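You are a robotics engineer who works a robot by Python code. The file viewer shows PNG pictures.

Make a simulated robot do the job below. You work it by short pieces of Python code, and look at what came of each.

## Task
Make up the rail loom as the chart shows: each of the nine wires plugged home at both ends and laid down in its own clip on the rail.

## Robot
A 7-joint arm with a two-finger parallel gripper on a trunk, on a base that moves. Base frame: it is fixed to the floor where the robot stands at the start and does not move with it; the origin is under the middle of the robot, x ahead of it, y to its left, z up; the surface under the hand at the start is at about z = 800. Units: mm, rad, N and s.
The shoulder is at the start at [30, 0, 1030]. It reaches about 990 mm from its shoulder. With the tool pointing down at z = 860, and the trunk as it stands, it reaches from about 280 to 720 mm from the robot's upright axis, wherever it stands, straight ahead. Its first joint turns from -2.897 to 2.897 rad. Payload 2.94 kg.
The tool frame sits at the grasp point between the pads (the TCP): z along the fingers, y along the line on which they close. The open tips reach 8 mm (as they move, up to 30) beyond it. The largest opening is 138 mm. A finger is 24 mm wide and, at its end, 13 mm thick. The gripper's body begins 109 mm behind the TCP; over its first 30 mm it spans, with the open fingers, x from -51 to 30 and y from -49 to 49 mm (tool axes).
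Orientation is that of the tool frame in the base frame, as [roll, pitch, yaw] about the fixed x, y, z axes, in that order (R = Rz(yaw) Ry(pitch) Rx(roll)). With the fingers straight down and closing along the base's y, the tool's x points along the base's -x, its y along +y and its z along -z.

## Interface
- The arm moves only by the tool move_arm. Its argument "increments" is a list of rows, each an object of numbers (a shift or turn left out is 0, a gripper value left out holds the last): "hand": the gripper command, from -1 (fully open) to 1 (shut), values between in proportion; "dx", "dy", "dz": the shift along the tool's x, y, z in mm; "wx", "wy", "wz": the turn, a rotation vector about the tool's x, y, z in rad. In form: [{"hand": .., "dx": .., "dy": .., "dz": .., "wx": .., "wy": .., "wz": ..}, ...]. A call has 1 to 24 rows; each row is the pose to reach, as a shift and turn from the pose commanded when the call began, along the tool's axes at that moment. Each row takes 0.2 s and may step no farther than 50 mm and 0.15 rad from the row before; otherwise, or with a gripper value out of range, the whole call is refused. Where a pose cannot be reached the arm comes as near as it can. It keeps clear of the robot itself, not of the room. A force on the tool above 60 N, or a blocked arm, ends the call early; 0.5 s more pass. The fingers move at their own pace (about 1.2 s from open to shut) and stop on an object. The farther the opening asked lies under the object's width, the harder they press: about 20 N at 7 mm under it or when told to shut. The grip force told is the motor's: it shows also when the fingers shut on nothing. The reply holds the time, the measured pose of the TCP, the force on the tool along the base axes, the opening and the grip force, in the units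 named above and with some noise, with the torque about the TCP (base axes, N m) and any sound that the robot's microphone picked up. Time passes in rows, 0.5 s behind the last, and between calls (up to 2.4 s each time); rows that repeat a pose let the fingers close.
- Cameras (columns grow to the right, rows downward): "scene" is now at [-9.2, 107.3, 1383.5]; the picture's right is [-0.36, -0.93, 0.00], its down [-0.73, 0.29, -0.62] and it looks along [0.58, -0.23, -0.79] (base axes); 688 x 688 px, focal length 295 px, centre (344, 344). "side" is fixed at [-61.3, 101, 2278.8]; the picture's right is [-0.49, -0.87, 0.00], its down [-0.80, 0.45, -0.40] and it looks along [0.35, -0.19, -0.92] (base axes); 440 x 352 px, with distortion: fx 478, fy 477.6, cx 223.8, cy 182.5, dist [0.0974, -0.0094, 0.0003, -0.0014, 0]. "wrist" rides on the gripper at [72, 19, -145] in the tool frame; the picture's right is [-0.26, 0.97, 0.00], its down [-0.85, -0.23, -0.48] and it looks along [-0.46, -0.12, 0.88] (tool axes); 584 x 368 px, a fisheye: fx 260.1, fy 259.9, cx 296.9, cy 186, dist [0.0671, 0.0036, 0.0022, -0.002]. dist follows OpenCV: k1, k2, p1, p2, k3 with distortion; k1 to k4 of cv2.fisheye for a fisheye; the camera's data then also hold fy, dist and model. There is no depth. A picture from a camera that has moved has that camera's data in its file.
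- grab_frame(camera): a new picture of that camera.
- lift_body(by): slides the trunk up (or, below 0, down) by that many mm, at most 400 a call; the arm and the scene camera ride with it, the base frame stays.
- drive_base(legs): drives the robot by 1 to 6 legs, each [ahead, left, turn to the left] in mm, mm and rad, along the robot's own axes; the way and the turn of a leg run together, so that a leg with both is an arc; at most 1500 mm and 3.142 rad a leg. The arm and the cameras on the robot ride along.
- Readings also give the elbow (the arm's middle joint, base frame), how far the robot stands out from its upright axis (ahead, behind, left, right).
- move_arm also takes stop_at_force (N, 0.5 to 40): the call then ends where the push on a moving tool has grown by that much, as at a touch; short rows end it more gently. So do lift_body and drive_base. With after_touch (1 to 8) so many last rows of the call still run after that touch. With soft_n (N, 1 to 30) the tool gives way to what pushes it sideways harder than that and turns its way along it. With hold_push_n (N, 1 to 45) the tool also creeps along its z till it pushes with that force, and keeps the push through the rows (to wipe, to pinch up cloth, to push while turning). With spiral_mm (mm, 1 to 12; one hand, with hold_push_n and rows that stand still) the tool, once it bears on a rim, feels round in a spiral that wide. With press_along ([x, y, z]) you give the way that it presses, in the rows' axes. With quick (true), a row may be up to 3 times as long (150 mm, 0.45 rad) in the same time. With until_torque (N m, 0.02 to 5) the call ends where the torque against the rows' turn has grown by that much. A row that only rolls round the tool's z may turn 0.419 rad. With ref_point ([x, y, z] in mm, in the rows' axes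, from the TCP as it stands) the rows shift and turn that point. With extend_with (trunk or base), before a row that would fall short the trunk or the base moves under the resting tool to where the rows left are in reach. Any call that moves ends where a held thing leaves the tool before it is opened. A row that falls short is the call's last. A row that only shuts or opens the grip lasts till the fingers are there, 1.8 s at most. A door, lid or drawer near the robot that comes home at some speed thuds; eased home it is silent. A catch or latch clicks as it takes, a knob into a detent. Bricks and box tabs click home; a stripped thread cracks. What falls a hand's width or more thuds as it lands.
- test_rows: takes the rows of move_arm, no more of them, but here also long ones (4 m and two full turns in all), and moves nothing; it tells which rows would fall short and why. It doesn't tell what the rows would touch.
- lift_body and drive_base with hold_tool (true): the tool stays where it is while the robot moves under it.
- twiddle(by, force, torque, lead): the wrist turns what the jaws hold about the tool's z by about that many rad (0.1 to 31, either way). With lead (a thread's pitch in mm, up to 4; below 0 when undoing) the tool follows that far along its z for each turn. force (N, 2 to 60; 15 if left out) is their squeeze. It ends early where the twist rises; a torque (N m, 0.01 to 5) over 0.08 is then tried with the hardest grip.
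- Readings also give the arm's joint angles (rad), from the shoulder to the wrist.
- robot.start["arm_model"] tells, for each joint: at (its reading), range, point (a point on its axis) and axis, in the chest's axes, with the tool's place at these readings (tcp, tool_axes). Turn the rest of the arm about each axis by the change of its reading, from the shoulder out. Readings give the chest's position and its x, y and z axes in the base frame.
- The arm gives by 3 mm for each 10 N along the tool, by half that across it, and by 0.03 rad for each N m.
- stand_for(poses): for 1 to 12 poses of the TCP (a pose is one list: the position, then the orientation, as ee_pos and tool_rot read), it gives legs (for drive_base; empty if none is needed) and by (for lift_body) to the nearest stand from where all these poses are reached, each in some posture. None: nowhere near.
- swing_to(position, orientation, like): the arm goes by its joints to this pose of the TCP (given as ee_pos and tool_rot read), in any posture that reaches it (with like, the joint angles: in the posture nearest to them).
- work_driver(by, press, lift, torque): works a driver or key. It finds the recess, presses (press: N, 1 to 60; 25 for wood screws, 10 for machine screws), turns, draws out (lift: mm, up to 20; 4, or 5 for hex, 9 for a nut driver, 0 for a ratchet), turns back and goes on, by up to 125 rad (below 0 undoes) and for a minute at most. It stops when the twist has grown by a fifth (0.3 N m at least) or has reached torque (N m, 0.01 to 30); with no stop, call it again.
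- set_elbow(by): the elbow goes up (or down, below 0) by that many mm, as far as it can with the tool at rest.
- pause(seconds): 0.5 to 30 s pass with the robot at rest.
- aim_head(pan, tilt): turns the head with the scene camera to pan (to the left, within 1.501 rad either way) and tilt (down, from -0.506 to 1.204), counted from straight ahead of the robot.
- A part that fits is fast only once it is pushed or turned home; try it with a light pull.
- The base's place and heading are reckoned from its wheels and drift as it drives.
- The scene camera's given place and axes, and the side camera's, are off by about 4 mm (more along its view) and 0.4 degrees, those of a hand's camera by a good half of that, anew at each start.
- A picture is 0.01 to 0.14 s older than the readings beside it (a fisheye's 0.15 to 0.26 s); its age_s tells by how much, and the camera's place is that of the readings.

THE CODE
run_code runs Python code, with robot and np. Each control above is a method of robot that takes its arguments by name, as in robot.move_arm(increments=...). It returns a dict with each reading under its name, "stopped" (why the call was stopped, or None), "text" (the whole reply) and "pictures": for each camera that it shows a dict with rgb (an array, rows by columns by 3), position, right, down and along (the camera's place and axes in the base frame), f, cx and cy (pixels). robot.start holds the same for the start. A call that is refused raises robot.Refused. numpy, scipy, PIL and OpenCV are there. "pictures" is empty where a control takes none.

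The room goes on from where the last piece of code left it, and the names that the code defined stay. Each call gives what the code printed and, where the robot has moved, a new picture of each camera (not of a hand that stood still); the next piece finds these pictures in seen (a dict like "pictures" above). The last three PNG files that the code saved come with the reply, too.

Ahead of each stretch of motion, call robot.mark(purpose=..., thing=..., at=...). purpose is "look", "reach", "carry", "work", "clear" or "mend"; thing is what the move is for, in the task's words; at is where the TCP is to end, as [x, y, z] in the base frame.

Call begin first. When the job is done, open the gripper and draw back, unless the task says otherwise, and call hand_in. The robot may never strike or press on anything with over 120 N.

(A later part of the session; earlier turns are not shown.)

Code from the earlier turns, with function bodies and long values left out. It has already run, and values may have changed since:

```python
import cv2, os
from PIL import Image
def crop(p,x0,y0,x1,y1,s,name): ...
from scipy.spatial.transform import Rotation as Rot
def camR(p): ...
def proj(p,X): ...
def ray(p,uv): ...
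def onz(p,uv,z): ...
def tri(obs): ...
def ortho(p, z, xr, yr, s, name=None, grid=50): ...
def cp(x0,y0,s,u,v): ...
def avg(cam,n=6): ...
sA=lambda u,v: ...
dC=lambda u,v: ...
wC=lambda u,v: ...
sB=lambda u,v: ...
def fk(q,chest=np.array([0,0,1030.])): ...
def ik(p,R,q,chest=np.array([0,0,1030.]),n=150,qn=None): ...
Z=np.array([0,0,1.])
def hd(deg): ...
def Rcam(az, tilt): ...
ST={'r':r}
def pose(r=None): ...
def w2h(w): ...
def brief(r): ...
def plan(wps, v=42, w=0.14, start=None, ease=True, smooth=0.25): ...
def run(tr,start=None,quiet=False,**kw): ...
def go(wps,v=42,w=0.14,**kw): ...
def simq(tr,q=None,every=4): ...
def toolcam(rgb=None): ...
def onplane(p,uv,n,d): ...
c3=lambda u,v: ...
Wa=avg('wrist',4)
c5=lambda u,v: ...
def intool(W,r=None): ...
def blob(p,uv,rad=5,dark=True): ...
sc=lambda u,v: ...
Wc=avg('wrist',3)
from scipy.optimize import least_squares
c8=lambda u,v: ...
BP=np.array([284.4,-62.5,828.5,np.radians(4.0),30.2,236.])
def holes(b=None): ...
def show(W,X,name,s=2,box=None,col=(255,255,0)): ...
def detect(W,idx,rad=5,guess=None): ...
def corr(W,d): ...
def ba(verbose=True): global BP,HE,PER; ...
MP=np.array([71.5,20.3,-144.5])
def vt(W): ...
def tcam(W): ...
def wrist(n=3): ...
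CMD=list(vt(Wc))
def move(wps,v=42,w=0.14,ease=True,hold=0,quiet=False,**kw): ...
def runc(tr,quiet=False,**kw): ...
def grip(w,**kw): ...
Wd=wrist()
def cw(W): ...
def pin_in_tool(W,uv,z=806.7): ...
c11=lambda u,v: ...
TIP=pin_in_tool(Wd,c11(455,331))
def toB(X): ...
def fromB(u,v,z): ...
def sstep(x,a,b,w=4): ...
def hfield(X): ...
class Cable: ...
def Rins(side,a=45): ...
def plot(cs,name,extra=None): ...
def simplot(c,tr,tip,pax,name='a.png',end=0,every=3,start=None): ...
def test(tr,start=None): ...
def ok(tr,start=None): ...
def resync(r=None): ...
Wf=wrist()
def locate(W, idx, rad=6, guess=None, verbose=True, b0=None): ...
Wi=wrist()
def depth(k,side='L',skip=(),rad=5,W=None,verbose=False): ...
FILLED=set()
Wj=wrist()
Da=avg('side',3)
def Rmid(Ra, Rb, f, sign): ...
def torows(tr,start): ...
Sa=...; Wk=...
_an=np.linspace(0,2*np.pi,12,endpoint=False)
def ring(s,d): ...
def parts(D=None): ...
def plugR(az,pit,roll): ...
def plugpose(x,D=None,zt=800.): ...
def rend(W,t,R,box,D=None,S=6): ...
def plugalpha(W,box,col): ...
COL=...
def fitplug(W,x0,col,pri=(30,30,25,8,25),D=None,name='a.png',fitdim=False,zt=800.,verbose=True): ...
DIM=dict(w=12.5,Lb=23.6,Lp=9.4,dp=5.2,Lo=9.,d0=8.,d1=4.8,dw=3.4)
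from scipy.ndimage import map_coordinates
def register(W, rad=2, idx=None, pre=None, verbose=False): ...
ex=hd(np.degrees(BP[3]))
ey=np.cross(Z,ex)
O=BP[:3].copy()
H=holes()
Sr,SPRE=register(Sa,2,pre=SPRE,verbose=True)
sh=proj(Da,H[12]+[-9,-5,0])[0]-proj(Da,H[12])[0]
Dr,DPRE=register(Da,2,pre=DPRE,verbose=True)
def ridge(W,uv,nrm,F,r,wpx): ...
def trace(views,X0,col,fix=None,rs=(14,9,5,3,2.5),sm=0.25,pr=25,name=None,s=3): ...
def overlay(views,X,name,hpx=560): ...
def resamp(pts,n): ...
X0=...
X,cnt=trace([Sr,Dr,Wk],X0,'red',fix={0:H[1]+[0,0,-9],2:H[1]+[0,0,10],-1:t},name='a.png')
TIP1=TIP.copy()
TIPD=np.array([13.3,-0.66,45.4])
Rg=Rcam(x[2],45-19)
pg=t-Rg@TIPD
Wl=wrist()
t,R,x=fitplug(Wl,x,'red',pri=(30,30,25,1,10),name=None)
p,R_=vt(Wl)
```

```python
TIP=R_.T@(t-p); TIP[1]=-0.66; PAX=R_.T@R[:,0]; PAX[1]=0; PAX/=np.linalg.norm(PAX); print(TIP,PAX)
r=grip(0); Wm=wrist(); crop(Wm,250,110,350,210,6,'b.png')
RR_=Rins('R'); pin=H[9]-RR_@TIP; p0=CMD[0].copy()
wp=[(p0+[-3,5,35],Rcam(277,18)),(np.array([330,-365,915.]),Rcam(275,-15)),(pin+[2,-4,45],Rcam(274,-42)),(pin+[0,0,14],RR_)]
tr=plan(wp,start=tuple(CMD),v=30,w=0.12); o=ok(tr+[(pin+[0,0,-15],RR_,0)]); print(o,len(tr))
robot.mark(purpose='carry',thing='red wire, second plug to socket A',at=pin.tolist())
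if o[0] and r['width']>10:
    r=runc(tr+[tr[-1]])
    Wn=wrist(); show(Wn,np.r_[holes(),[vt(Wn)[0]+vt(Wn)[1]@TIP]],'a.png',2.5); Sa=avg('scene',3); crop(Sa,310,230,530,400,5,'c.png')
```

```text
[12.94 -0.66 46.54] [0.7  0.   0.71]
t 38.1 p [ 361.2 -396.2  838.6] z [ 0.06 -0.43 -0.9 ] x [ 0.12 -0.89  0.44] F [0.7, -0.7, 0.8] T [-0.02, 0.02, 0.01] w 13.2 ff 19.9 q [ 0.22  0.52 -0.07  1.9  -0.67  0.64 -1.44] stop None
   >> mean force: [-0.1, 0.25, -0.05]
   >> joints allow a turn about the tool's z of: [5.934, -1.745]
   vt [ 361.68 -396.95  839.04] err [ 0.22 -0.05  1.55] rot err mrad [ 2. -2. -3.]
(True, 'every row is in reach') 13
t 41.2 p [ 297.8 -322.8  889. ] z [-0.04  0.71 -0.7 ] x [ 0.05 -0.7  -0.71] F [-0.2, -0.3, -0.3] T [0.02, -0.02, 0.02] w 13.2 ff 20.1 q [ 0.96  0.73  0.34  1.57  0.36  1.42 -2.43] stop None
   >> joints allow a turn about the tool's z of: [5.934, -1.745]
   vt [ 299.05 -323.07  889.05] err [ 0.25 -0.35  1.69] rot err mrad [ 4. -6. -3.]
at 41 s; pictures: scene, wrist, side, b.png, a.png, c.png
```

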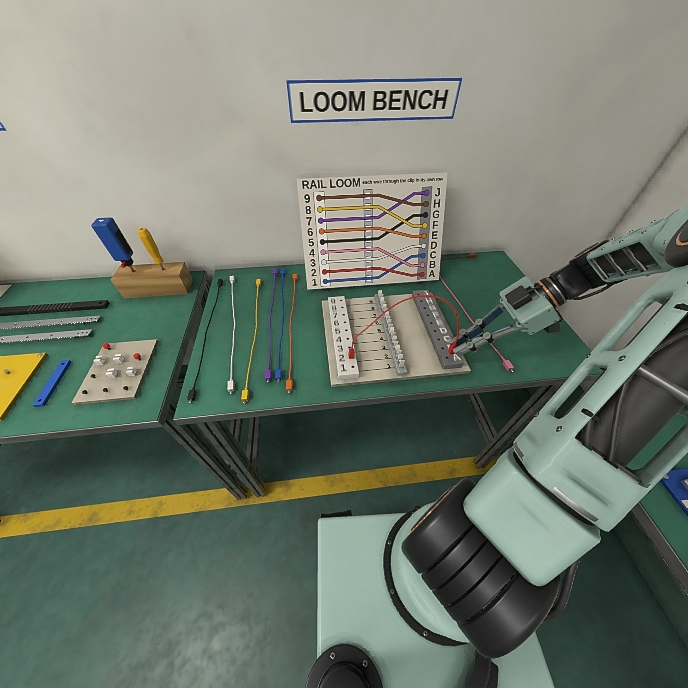

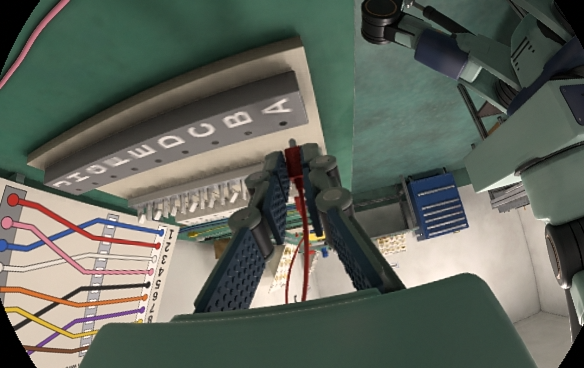

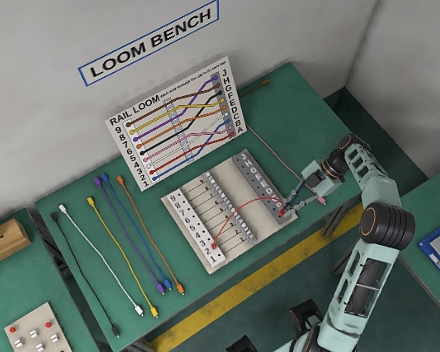

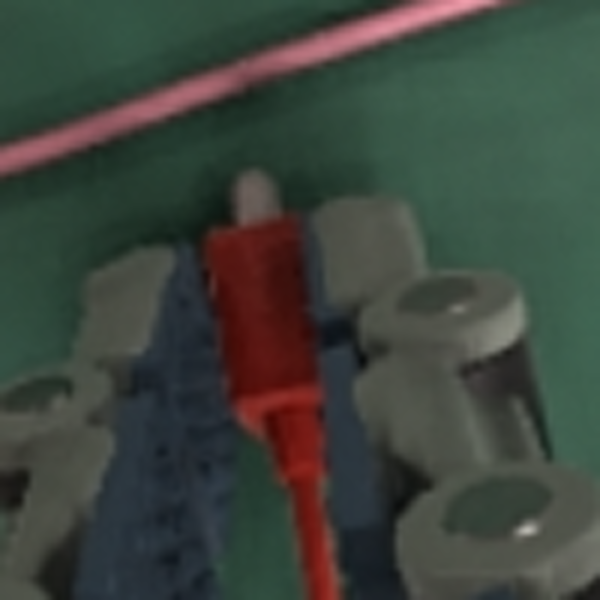

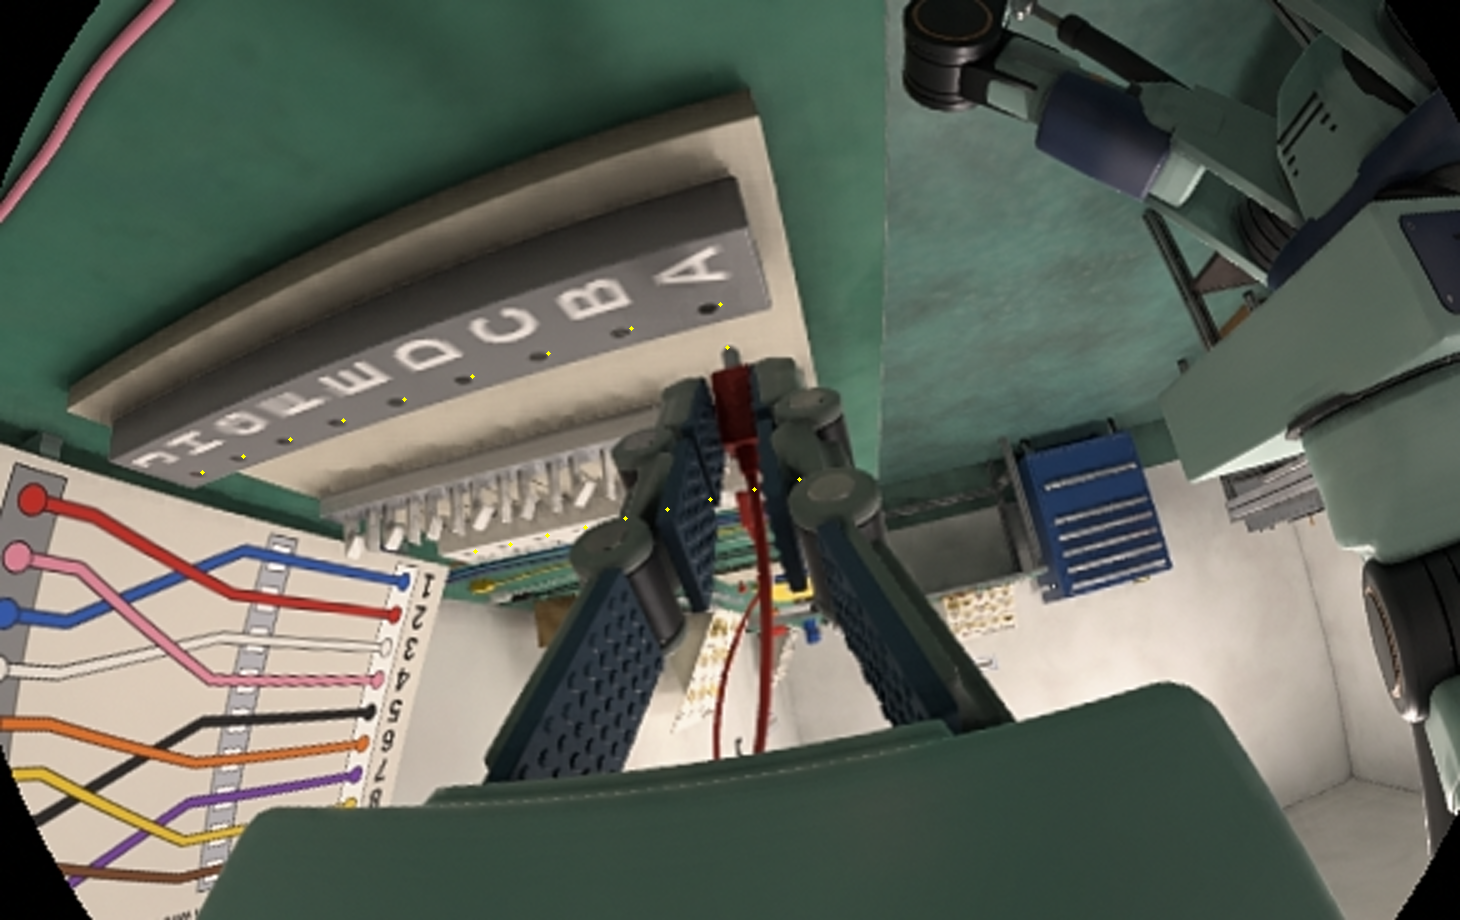

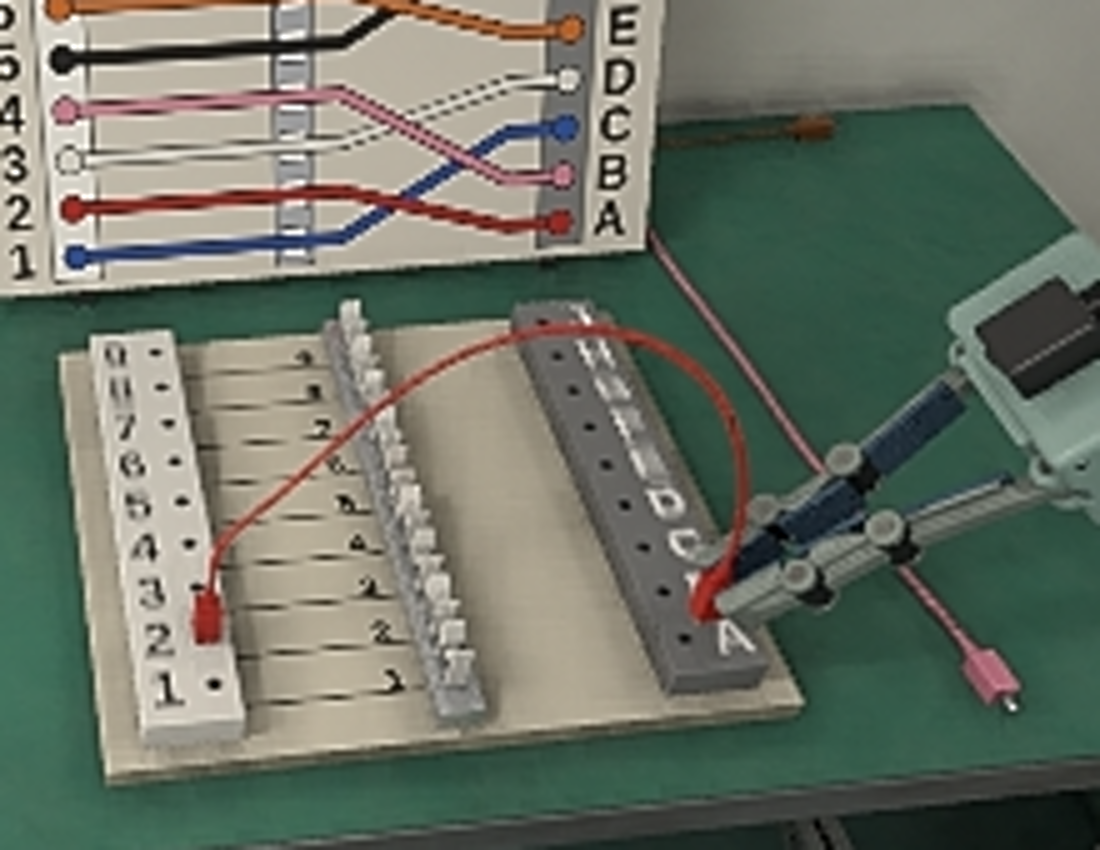

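```python
def holefind(W,Hs,i,search=3):
    g=W['rgb'].astype(np.float32).mean(2); a=np.linspace(0,2*np.pi,24,endpoint=False); c=proj(W,Hs[i])[0]
    def mask(r,box,S=6):
        uv=proj(W,Hs[i]+r*np.c_[np.cos(a),np.sin(a),0*a])-c+box; im=np.zeros(((2*box[1]+1)*S,(2*box[0]+1)*S),np.uint8)
        cv2.fillConvexPoly(im,(((uv+.5)*S-.5)*16).round().astype(np.int32),255,8,4)
        return cv2.GaussianBlur(cv2.resize(im.astype(np.float32)/255,(2*box[0]+1,2*box[1]+1),interpolation=cv2.INTER_AREA),(0,0),0.6)
    e=np.abs(proj(W,Hs[i]+6.2*np.c_[np.cos(a),np.sin(a),0*a])-c).max(0); box=np.ceil(e+1).astype(int)
    m=mask(3.1,box); w=(mask(6.0,box)>0.4).astype(np.float32); t=(m-(m*w).sum()/w.sum())*w
    u0,v0=np.round(c).astype(int); x0,y0=u0-box[0]-search,v0-box[1]-search; x1,y1=u0+box[0]+search+1,v0+box[1]+search+1
    if x0<0 or y0<0 or x1>g.shape[1] or y1>g.shape[0]: return None
    G=g[y0:y1,x0:x1]; cc=-cv2.matchTemplate(G,t,cv2.TM_CCORR); s1=cv2.matchTemplate(G,w,cv2.TM_CCORR); s2=cv2.matchTemplate(G*G,w,cv2.TM_CCORR)
    ncc=cc/np.sqrt(np.maximum(s2-s1**2/w.sum(),1)*(t**2).sum())
    return ncc,np.array([u0-search,v0-search]),cc
def peak(q,near=None,r=2.5):
    ncc,o,cc=q; s=np.abs(ncc).copy() if False else ncc.copy()
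    if near is not None:
        yy,xx=np.mgrid[:s.shape[0],:s.shape[1]]; s[(xx+o[0]-near[0])**2+(yy+o[1]-near[1])**2>r*r]=-1
    iy,ix=np.unravel_index(s.argmax(),s.shape)
    if not(0<iy<s.shape[0]-1 and 0<ix<s.shape[1]-1): return None,0
    f=lambda a,b,c:float(np.clip(0.5*(a-c)/min(a-2*b+c,-1e-6),-1,1))
    return o+[ix+f(ncc[iy,ix-1],ncc[iy,ix],ncc[iy,ix+1]),iy+f(ncc[iy-1,ix],ncc[iy,ix],ncc[iy+1,ix])],ncc[iy,ix]
def locate(W,idx,rad=None,verbose=True,thr=0.68,H0=None):
    Hb=holes() if H0 is None else H0; idx=[i for i in idx if i not in FILLED]; Q={i:holefind(W,Hb,i,9) for i in idx}; Q={i:q for i,q in Q.items() if q is not None}; ii=list(Q)
    best=(-1,None); r0=ray(W,proj(W,Hb[ii].mean(0)))[0]; e1=np.cross(r0,Z); e1/=np.linalg.norm(e1); e2=np.cross(r0,e1)
    for a in np.arange(-6,6.1,0.5):
        for b in np.arange(-6,6.1,0.5):
            uv=proj(W,Hb[ii]+a*e1+b*e2); sc=0
            for k,i in enumerate(ii):
                x,y=np.round(uv[k]-Q[i][1]).astype(int)
                if 0<=x<19 and 0<=y<19: sc+=max(Q[i][0][y,x],0)**2
            if sc>best[0]: best=(sc,uv)
    G=best[1]; c=Hb[ii].mean(0)
    def tf(x,X): return (X-c)@Rot.from_rotvec(x[3:]).as_matrix().T+c+x[:3]
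    for it in range(2):
        o={}
        for k,i in enumerate(ii):
            u,s=peak(Q[i],G[k])
            if s>thr: o[i]=u
        jj=list(o); U=np.array([o[i] for i in jj])
        def f(x): return np.r_[((proj(W,tf(x,Hb[jj]))-U)/0.2).ravel(),x[:3]/[3,3,2],x[3:]/[0.004,0.004,0.006]]
        s=least_squares(f,np.zeros(6),x_scale=[1,1,1,.005,.005,.005],loss='soft_l1',f_scale=2); Hn=tf(s.x,Hb); G=proj(W,Hn[ii])
    if verbose: print('board shift',s.x[:3],'rot mrad',s.x[3:]*1000,'res',dict(zip(jj,np.linalg.norm(proj(W,Hn[jj])-U,axis=1).round(1).tolist())))
    return Hn,o
def depth(h,W=None,verbose=True):
    W=W or wrist(4); base=0 if h<9 else 9
    Hn,o=locate(W,range(base,base+9),verbose=verbose); p,R=vt(W); return Hn[h]-(p+R@TIP)
def pinfix(W,tip,pax,name=None):
    # pin seen against the green bench: its end and its middle line
    T=tcam(W); a=proj(T,[tip,tip-pax*5]); d=(a[0]-a[1])/np.linalg.norm(a[0]-a[1]); n=np.array([-d[1],d[0]])
    s=np.arange(-5,6.01,0.25); q=np.arange(-6,6.01,0.25); pts=a[0]+s[:,None,None]*d+q[None,:,None]*n
    c=np.stack([map_coordinates(W['rgb'][...,k].astype(float),[pts[...,1],pts[...,0]],order=1) for k in range(3)],2)
    gr=(c[...,1]-c[...,0])/(c[...,1]+c[...,0]+1); g0=np.median(gr[s>4]); al=np.clip(1-gr/g0,0,1); m=al>0.55
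    wd=m.sum(1)*0.25; i=np.where(wd>1.5)[0].max(); sel=(s>s[i]-4.5)&(s<s[i]-1); lat=(m[sel]*q).sum()/m[sel].sum()
    uv=a[0]+s[i]*d+lat*n; r=ray(T,uv)[0]; new=MP+r*np.linalg.norm(tip-MP); print('pin px shift along,across',s[i],round(lat,2),'width px',wd[sel].mean().round(1),'->',new); return new
print(pinfix(Wd,TIP1,PAX)); TIP=pinfix(Wm,TIP,PAX)
print(depth(9,Wn))
TT=TIP; TIP=TIP1; FILLED=set(); print(depth(1,Wf),depth(1,Wi)); FILLED={1}; TIP=TT
```

```text
pin px shift along,across 0.0 -0.12 width px 6.1 -> [11.87 -0.76 46.86]
[11.87 -0.76 46.86]
pin px shift along,across 0.75 0.5 width px 7.8 -> [13.45 -0.25 46.74]
board shift [ 4.43  1.13 -0.38] rot mrad [ 0.01 -0.12 -5.78] res {9: 0.1, 10: 0.1, 11: 0.1, 12: 0.0, 13: 0.1, 14: 0.1, 15: 0.0, 16: 0.0, 17: 0.1}
[  4.22   2.25 -15.66]
board shift [-1.39  0.86 -0.33] rot mrad [ 0.34 -6.38  0.96] res {0: 0.1, 1: 0.1, 2: 0.3, 3: 0.2, 4: 0.1, 5: 0.1, 6: 0.3, 7: 0.1, 8: 0.2}
board shift [ 1.11 -0.61 -0.24] rot mrad [ 0.21 -3.35 -3.68] res {0: 0.0, 2: 0.1, 3: 0.0, 4: 0.3, 5: 0.5, 6: 0.1, 7: 0.4, 8: 0.2}
[ -0.65   0.02 -17.64] [ 0.1  -0.93  9.06]
at 41 s; pictures: none, as the robot has not moved
```

```python
LOG=[]
def insert(h,what,bias=0.5):
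    W=wrist(4); CMD[0],CMD[1]=vt(W); d=depth(h,W); R=CMD[1]; inw=R[:,2]*[1,1,0]; inw/=np.linalg.norm(inw); d=d-bias*inw; print('d',d)
    m=CMD[0]+d
    robot.mark(purpose='work',thing=what,at=(m-9*Z).tolist())
    tr=plan([(m+4*Z,R)],start=tuple(CMD),v=6,ease=False)+[(m+z*Z,R,0) for z in (2,0,-2,-4,-6.5,-9,-11.5,-14,-16.5)]
    r=runc(tr,stop_at_force=24); snap='snap' in r['text']; W=wrist(3); d2=depth(h,W,verbose=False); print('snap',snap,'depth',d2); LOG.append((h,d,d2,snap))
    crop(W,240,90,350,200,6,'a.png')
    return snap,d2,r
def pulltest(h,r):
    up=float(np.clip(r['ft_force'][2]*0.42+2.0,2,12))
    r=move([(CMD[0]+up*Z,CMD[1])],v=4,ease=False,hold=1); d=depth(h,verbose=False); print('pull',r['ft_force'][2],'depth',d); return r,d
snap,d2,r=insert(9,'red wire, plug into socket A')
if snap and d2[2]>8: r,d=pulltest(9,r)
```

```text
board shift [ 4.43  1.13 -0.38] rot mrad [ 0.01 -0.09 -5.74] res {9: 0.1, 10: 0.1, 11: 0.1, 12: 0.0, 13: 0.1, 14: 0.1, 15: 0.0, 16: 0.0, 17: 0.1}
d [  4.25   1.75 -15.65]
t 43.8 p [ 301.  -321.   862.9] z [-0.04  0.71 -0.7 ] x [ 0.05 -0.7  -0.72] F [-1.1, -4.0, 17.9] T [0.29, 0.03, 0.07] w 13.2 ff 19.7 q [ 0.95  0.79  0.34  1.57  0.35  1.38 -2.44] stop None
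   >> joints allow a turn about the tool's z of: [5.934, -1.745]
   >> heard: snap
   vt [ 302.17 -321.28  862.99] err [-1.13  0.04  6.1 ] rot err mrad [ 7. -2.  2.]
snap True depth [0.26 0.95 9.82]
t 44.7 p [ 301.1 -321.3  863.3] z [-0.04  0.7  -0.71] x [ 0.05 -0.71 -0.7 ] F [-0.2, -0.4, -5.4] T [-0.13, 0.05, 0.03] w 13.2 ff 20.0 q [ 0.95  0.77  0.34  1.58  0.35  1.37 -2.44] stop None
   >> joints allow a turn about the tool's z of: [5.934, -1.745]
   vt [ 301.58 -320.95  864.51] err [-1.72  0.38 -1.9 ] rot err mrad [-9.  0.  0.]
pull -5.4 depth [0.56 1.58 9.58]
at 45 s; pictures: scene, wrist, side, a.png
```

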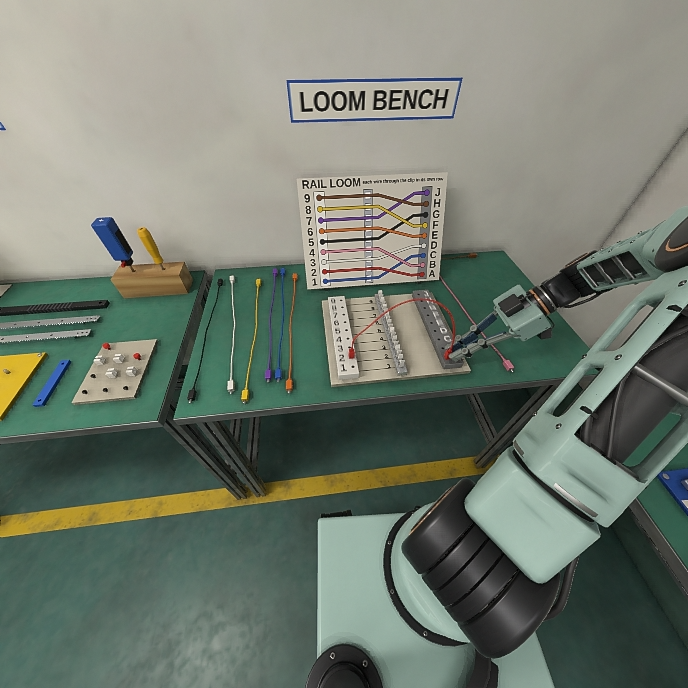

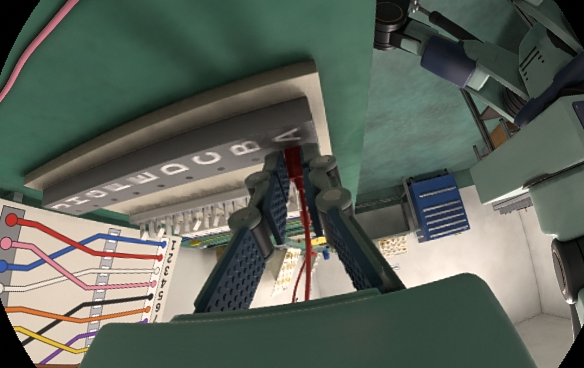

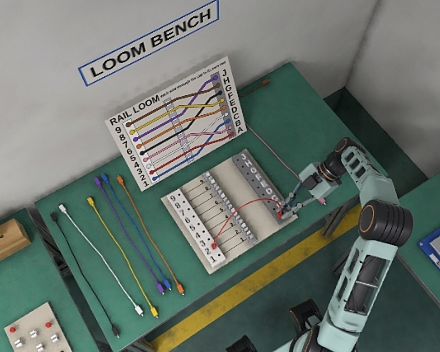

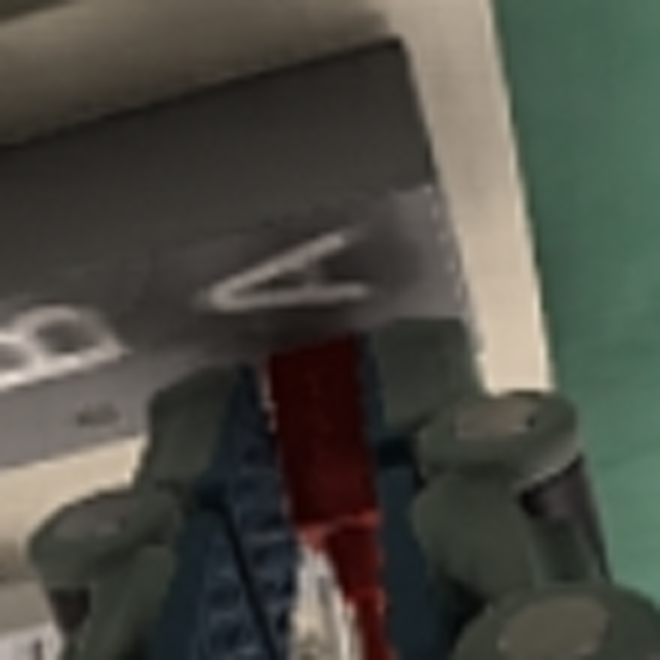

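```python
def release(h,what,back=55,w1=20,w2=24,dz=-1.8):
    FILLED.add(h); p,R=CMD[0]+dz*Z,CMD[1].copy()
    robot.mark(purpose='clear',thing=what,at=(p-back*R[:,2]).tolist())
    tr=[(p,R,w1),(p,R,w1)]; ST['w']=w1
    tr+=plan([(p-20*R[:,2],R,w1),(p-back*R[:,2],R,w2)],start=(p,R),v=25)
    return runc(tr)
def views(n=3,wr=True):
    global Sr,Dr,Wr,SPRE,DPRE
    Sr,_=register(avg('scene',n),2,pre=SPRE); Dr,_=register(avg('side',n),2,pre=DPRE); Wr=wrist(n); return Sr,Dr,Wr
release(9,'red wire, plug in socket A')
views()
def arch0(hl,hr,top=985):
    a,b=H[hl],H[hr]; m=lambda f,z:np.r_[(a+(b-a)*f)[:2],z]
    return resamp([a-9*Z,a+12*Z,a+33*Z,m(0.05,900),m(0.25,top-30),m(0.55,top),m(0.85,top-25),m(0.99,905),b+33*Z,b+12*Z,b-9*Z],47)
def fixes(hl,hr): return {0:H[hl]-9*Z,2:H[hl]+11*Z,-1:H[hr]-9*Z,-3:H[hr]+11*Z}
X,cnt=trace([Sr,Dr,Wr],arch0(1,9),'red',fix=fixes(1,9),rs=(30,20,14,9,5,3,2.5),name='a.png'); print(np.c_[toB(X),cnt.T][::2].round(1)); print(np.linalg.norm(np.diff(X,axis=0),axis=1).sum())
crop(Wr,100,60,400,260,4,'b.png')
```

```text
t 46.3 p [ 304.2 -361.4  903.6] z [-0.04  0.7  -0.71] x [ 0.05 -0.71 -0.7 ] F [0.9, 0.3, -0.6] T [0.01, 0.02, 0.02] w 24.5 ff 0.0 q [ 0.97  0.78  0.33  1.43  0.33  1.52 -2.41] stop None
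   >> joints allow a turn about the tool's z of: [5.934, -1.571]
   vt [ 304.33 -360.64  902.73] err [-1.27 -0.35 -0.63] rot err mrad [-9.  2.  0.]
[[  29.8    0.   822.4    0.     1.     1. ]
 [  31.1    0.2  842.1    0.     0.     0. ]
 [  33.8   -0.3  860.7    0.     0.     1. ]
 [  36.2   -6.   878.     1.     1.     1. ]
 [  38.1  -16.3  893.8    0.     1.     1. ]
 [  40.1  -28.7  908.7    1.     0.     1. ]
 [  41.9  -42.2  923.2    1.     1.     1. ]
 [  43.5  -56.1  937.3    1.     1.     1. ]
 [  45.   -70.5  950.9    1.     1.     1. ]
 [  46.2  -85.9  963.4    1.     1.     1. ]
 [  46.8 -103.   973.8    1.     0.     1. ]
 [  46.8 -121.7  981.4    1.     1.     1. ]
 [  45.4 -141.2  985.4    1.     1.     0. ]
 [  41.8 -160.4  985.     1.     1.     0. ]
 [  36.4 -178.3  980.1    0.     1.     1. ]
 [  29.9 -194.3  971.1    1.     0.     1. ]
 [  23.1 -207.4  958.2    1.     1.     1. ]
 [  16.5 -217.1  941.7    1.     1.     1. ]
 [  10.8 -224.2  922.6    1.     1.     1. ]
 [   6.6 -229.   902.3    1.     1.     1. ]
 [   3.8 -231.2  881.9    1.     1.     1. ]
 [   1.7 -231.4  862.     1.     0.     1. ]
 [   0.  -230.9  842.2    0.     1.     0. ]
 [  -0.5 -230.2  822.3    0.     1.     0. ]]
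456.5480589970555
at 46 s; pictures: scene, wrist, side, a.png, b.png
```

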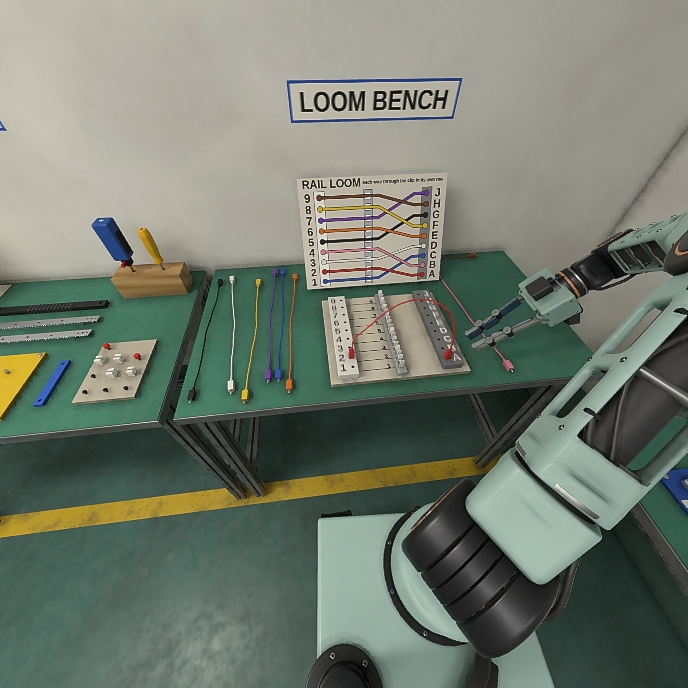

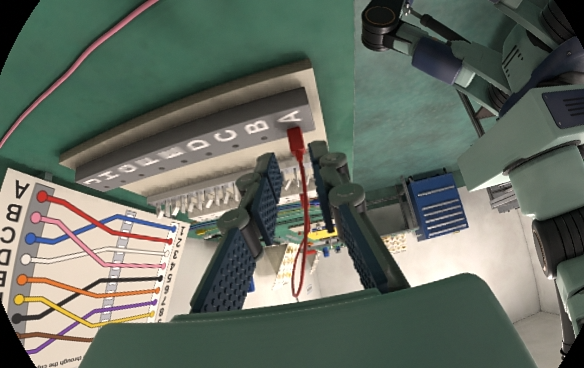

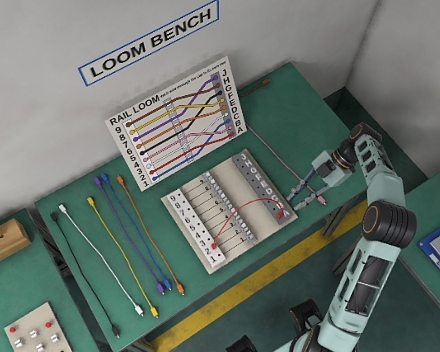

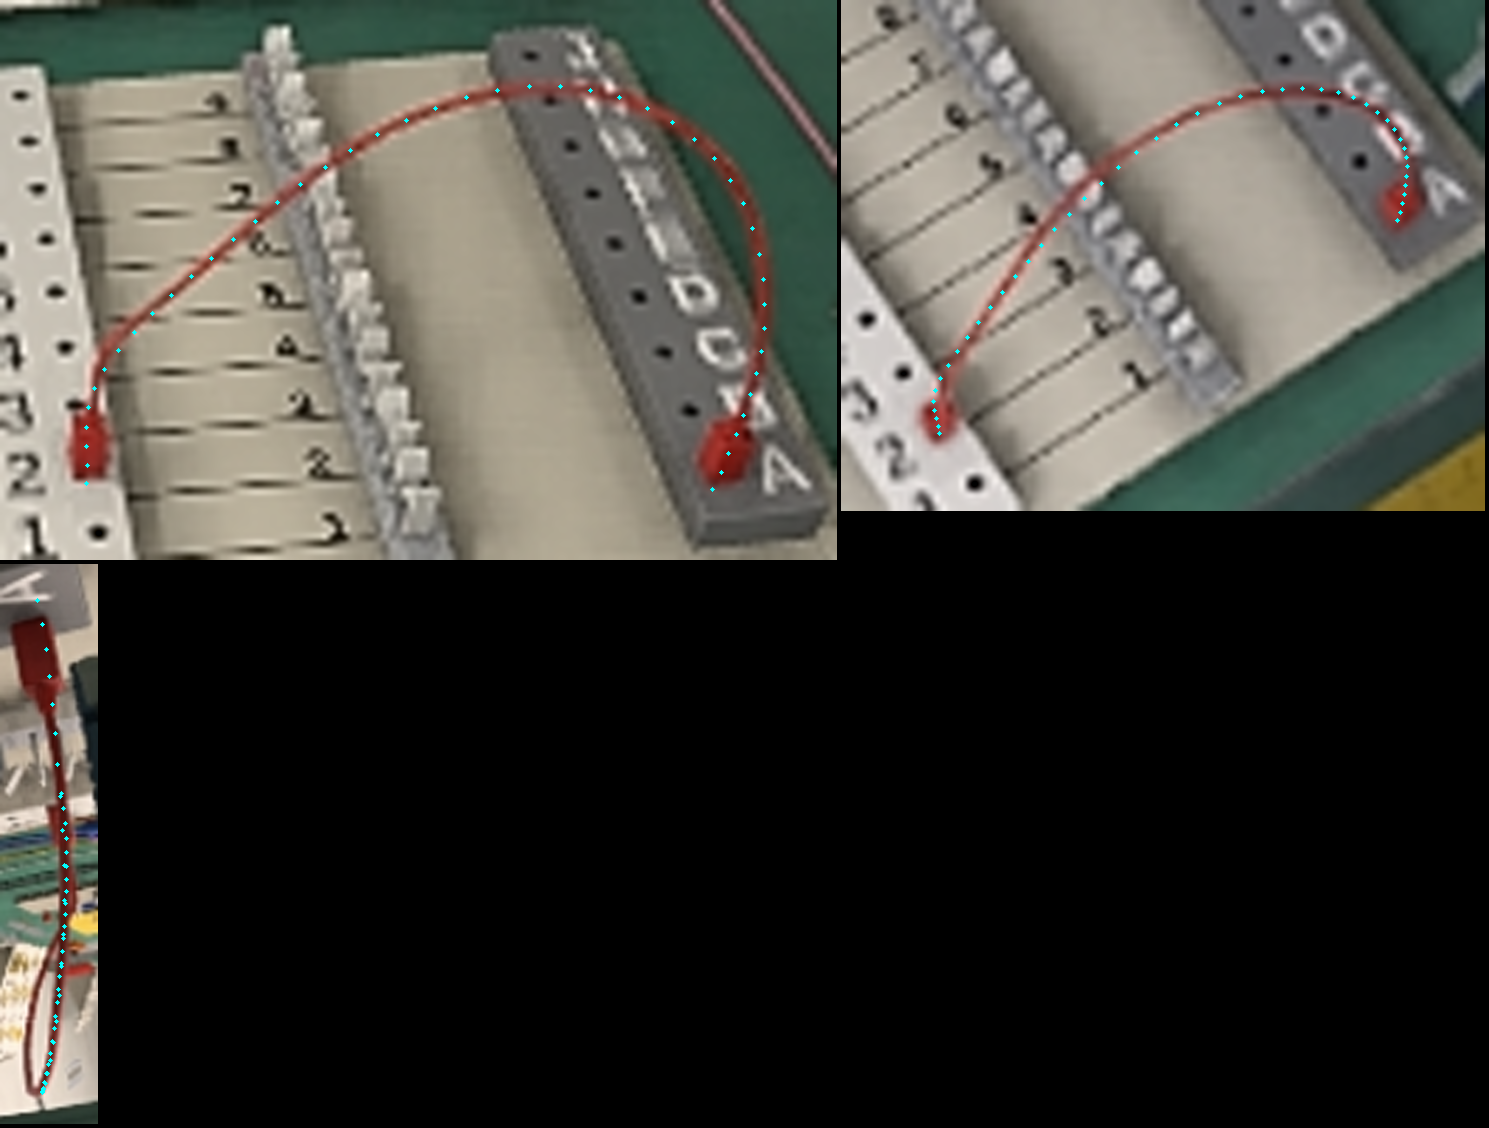

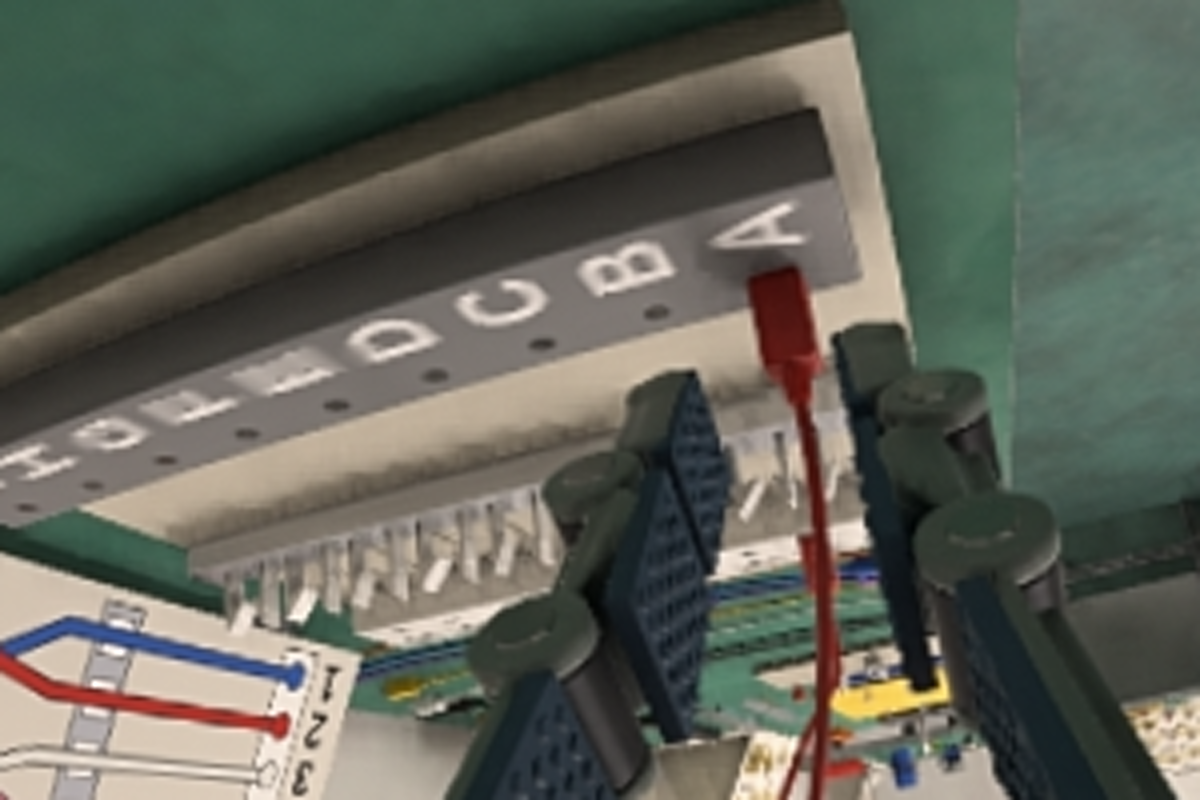

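```python
def regw(W,idx):
    Hn,o=locate(W,idx,verbose=False); ii=list(range(18)); Hs=holes(); c=Hs.mean(0); cn=Hn.mean(0)
    R,_=Rot.align_vectors(Hs-c,Hn-cn); R=R.as_matrix(); d=dict(W); d['position']=R@(W['position']-cn)+c; d['right'],d['down'],d['along']=camR(W)@R.T; return d
def rect(W,v,ur,zr,s=6):
    U,ZZ=np.meshgrid(np.arange(ur[0],ur[1],1/s),np.arange(zr[1],zr[0],-1/s)); X=np.array([O[0],O[1],0])+U.reshape(-1,1)*ex+v*ey+ZZ.reshape(-1,1)*Z
    uv=proj(W,X).astype(np.float32); im=cv2.remap(W['rgb'],uv[:,0].reshape(U.shape),uv[:,1].reshape(U.shape),cv2.INTER_CUBIC)
    for u in range(0,241,30):
        c=int((u-ur[0])*s); cv2.line(im,(c,0),(c,12),(255,0,0),1); cv2.line(im,(c,im.shape[0]-12),(c,im.shape[0]),(255,0,0),1)
    for z in range(810,860,10):
        r_=int((zr[1]-z)*s); cv2.line(im,(0,r_),(12,r_),(255,0,0),1); cv2.putText(im,str(z),(14,r_+4),0,0.4,(255,0,0),1)
    return im
F_=FILLED.copy(); FILLED=set(); Wf_=regw(Wf,range(9)); Wn_=regw(Wn,range(9,18)); Wa_=regw(Wa,range(9,15)); FILLED=F_; Wr_=regw(Wr,range(9,18)); Wj_=regw(Wj,range(9)); Wi_=regw(Wi,range(9))
Image.fromarray(np.vstack([rect(Wf_,-111,(-25,200),(802,856)),rect(Wi_,-111,(-25,200),(802,856)),rect(Wn_,-119,(-25,200),(802,856)),rect(Wa_,-119,(-25,200),(802,856))])).save('a.png')
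crop(Wf,330,115,450,190,11,'b.png')
```

```text
at 46 s; pictures: a.png, b.png
```

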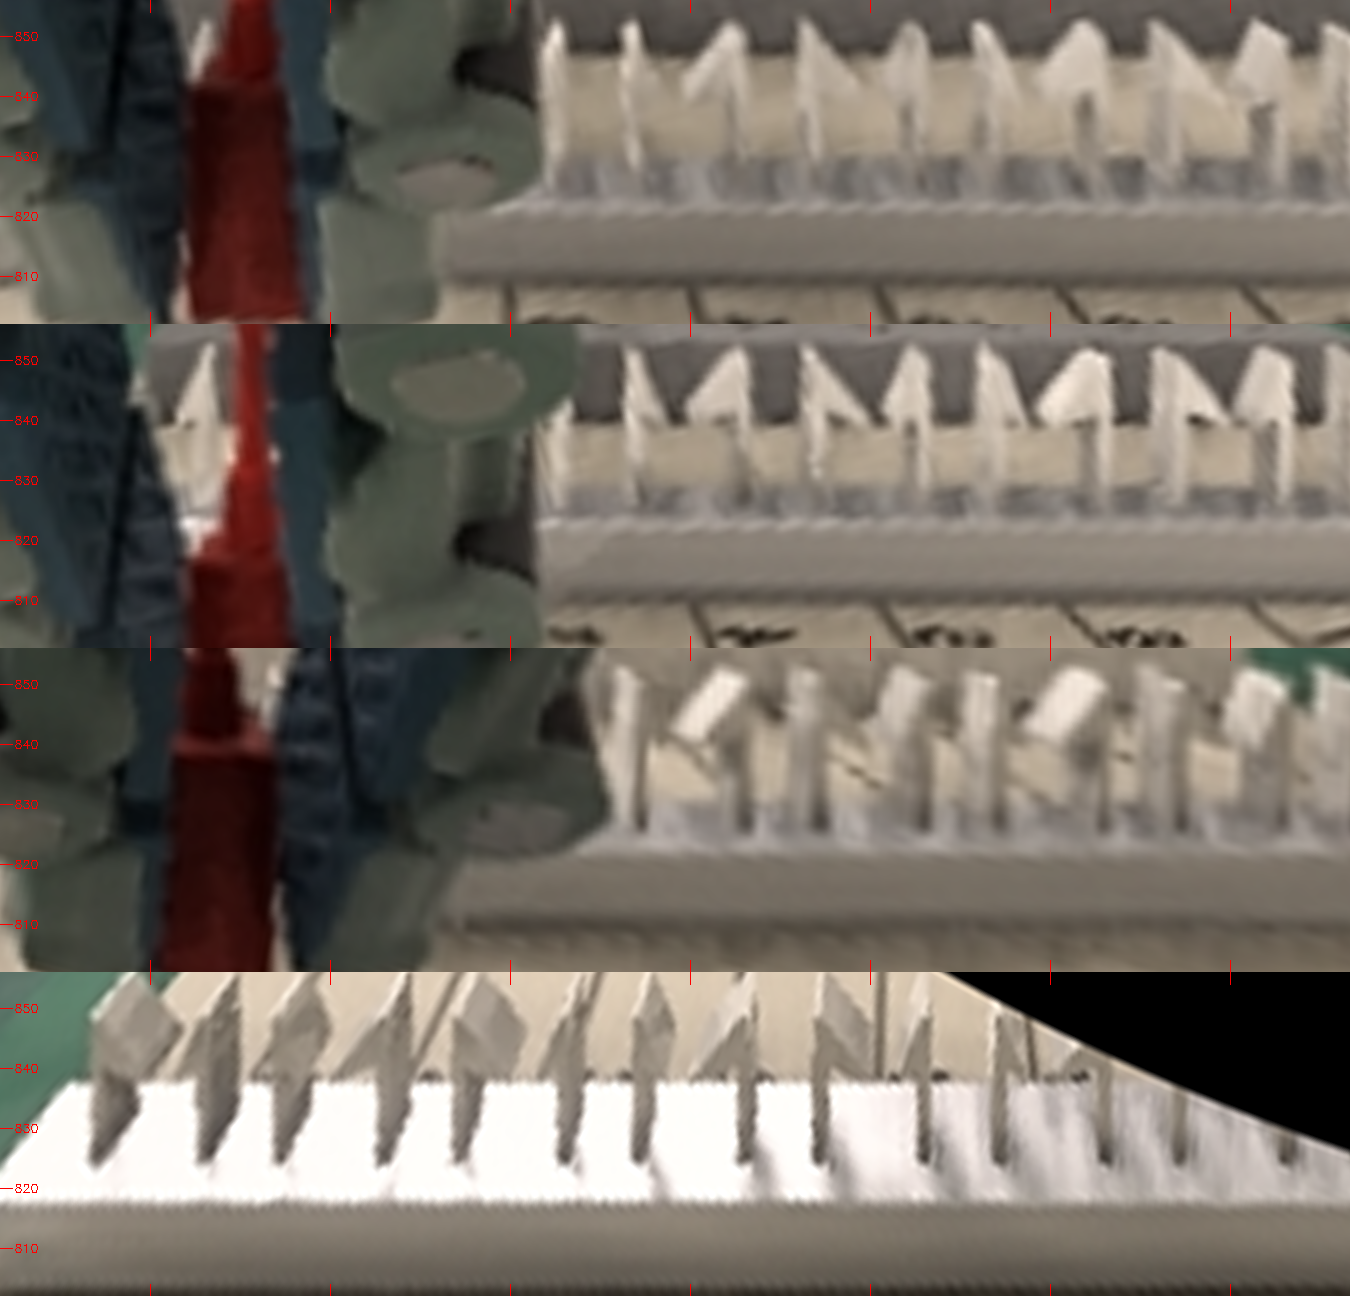

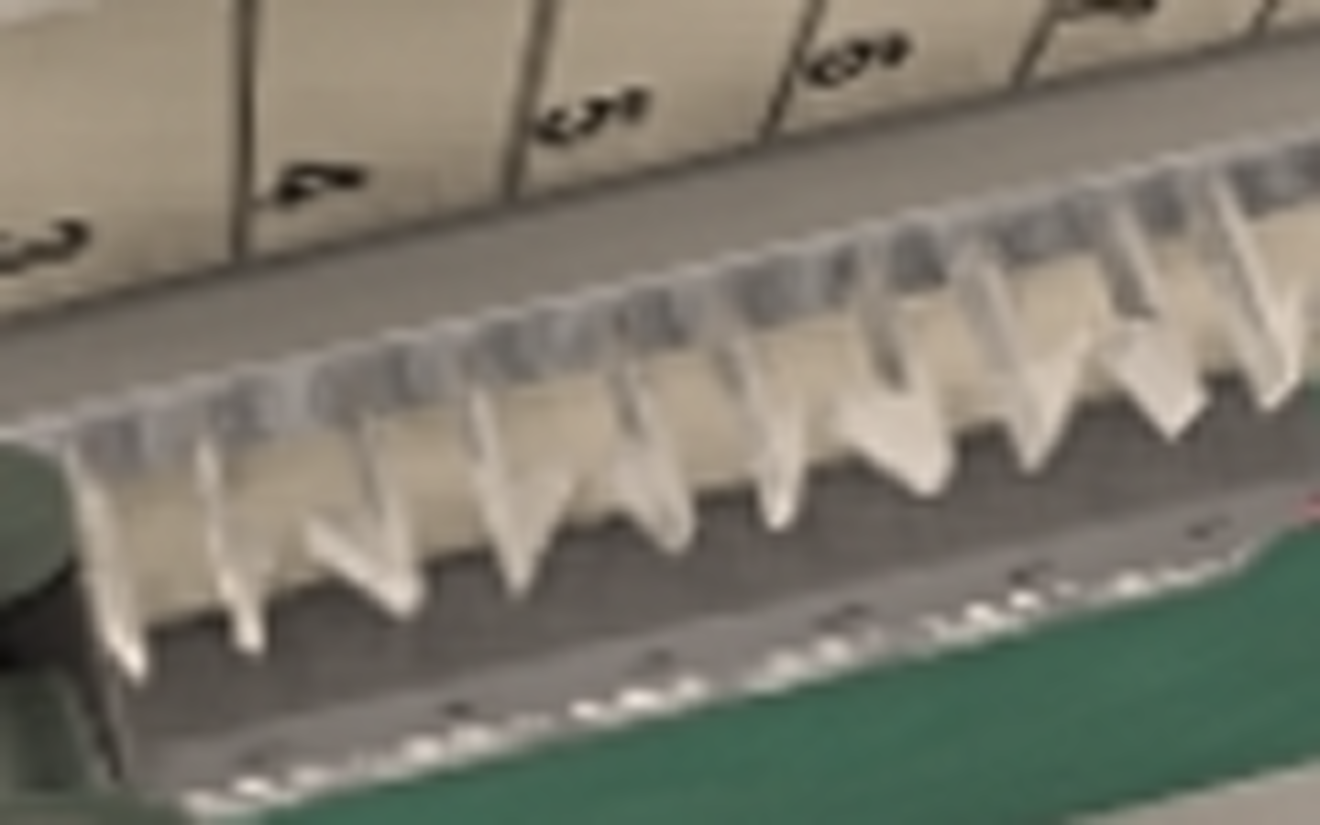

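```python
def at_s(X,s):
    d=np.r_[0,np.cumsum(np.linalg.norm(np.diff(X,axis=0),axis=1))]; f=lambda q:np.array([np.interp(q,d,X[:,k]) for k in range(3)]); t=f(s+12)-f(s-12); return f(s),t/np.linalg.norm(t),d[-1]
def Rwire(t):
    # tool x along t (camera side), fingers pointing down as far as they can
    z=-Z+t*(t@Z); z/=np.linalg.norm(z); return np.c_[t,np.cross(z,t),z]
GW=np.array([0,-0.7,24.5])
L_=at_s(X,0)[2]; g,t,_=at_s(X,L_/2-19); Rg=Rwire(t); pg=g-Rg@GW; print(g,t,pg)
pre=pg-35*Rg[:,2]; Ra=CMD[1]
wp=[(np.array([315,-345,990.]),Rmid(Ra,Rg,0.35,1),28),(np.array([328,-265,1055.]),Rmid(Ra,Rg,0.7,1),30),(pre,Rg,30)]
tr=plan(wp,start=tuple(CMD),v=40,w=0.14); o=ok(tr+[(pg,Rg,30)]); print(o,len(tr))
robot.mark(purpose='reach',thing='red wire, middle',at=pg.tolist())
if o[0]:
    r=runc(tr+[tr[-1]]); views()
    X,cnt=trace([Sr,Dr,Wr],X,'red',fix=fixes(1,9),rs=(9,5,3,2.5),name='a.png'); print(np.c_[toB(X),cnt.T][16:30].round(1))
```

```text
[ 336.89 -182.11  979.41] [ 0.05 -0.94  0.34] [ 335.73 -173.8  1002.44]
(True, 'every row is in reach') 10
t 48.9 p [ 335.  -160.3 1032.7] z [ 0.02 -0.35 -0.94] x [ 0.05 -0.94  0.35] F [-0.5, -0.1, 0.0] T [-0.03, 0.0, 0.01] w 29.3 ff 0.2 q [ 0.21  0.21  0.48  1.73 -0.46  1.33 -1.23] stop None
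   >> joints allow a turn about the tool's z of: [4.363, -2.269]
   vt [ 335.66 -159.84 1032.93] err [ 0.59  2.03 -2.4 ] rot err mrad [-8. -0.  0.]
[[  56.8  -75.8  942.     0.     0.     1. ]
 [  57.8  -83.3  948.     1.     0.     1. ]
 [  58.1  -91.1  953.9    1.     0.     1. ]
 [  57.9  -99.1  959.5    1.     0.     1. ]
 [  57.4 -107.5  964.7    1.     0.     1. ]
 [  56.4 -116.1  969.6    0.     0.     1. ]
 [  55.1 -125.1  973.8    1.     0.     1. ]
 [  53.3 -134.2  977.2    1.     0.     1. ]
 [  51.  -143.5  979.7    0.     0.     1. ]
 [  48.4 -152.7  981.2    0.     1.     1. ]
 [  45.4 -161.8  981.4    1.     1.     1. ]
 [  42.  -170.6  980.4    1.     1.     1. ]
 [  38.5 -179.1  978.2    0.     0.     1. ]
 [  34.7 -187.2  975.     1.     1.     1. ]]
at 49 s; pictures: scene, wrist, side, a.png
```

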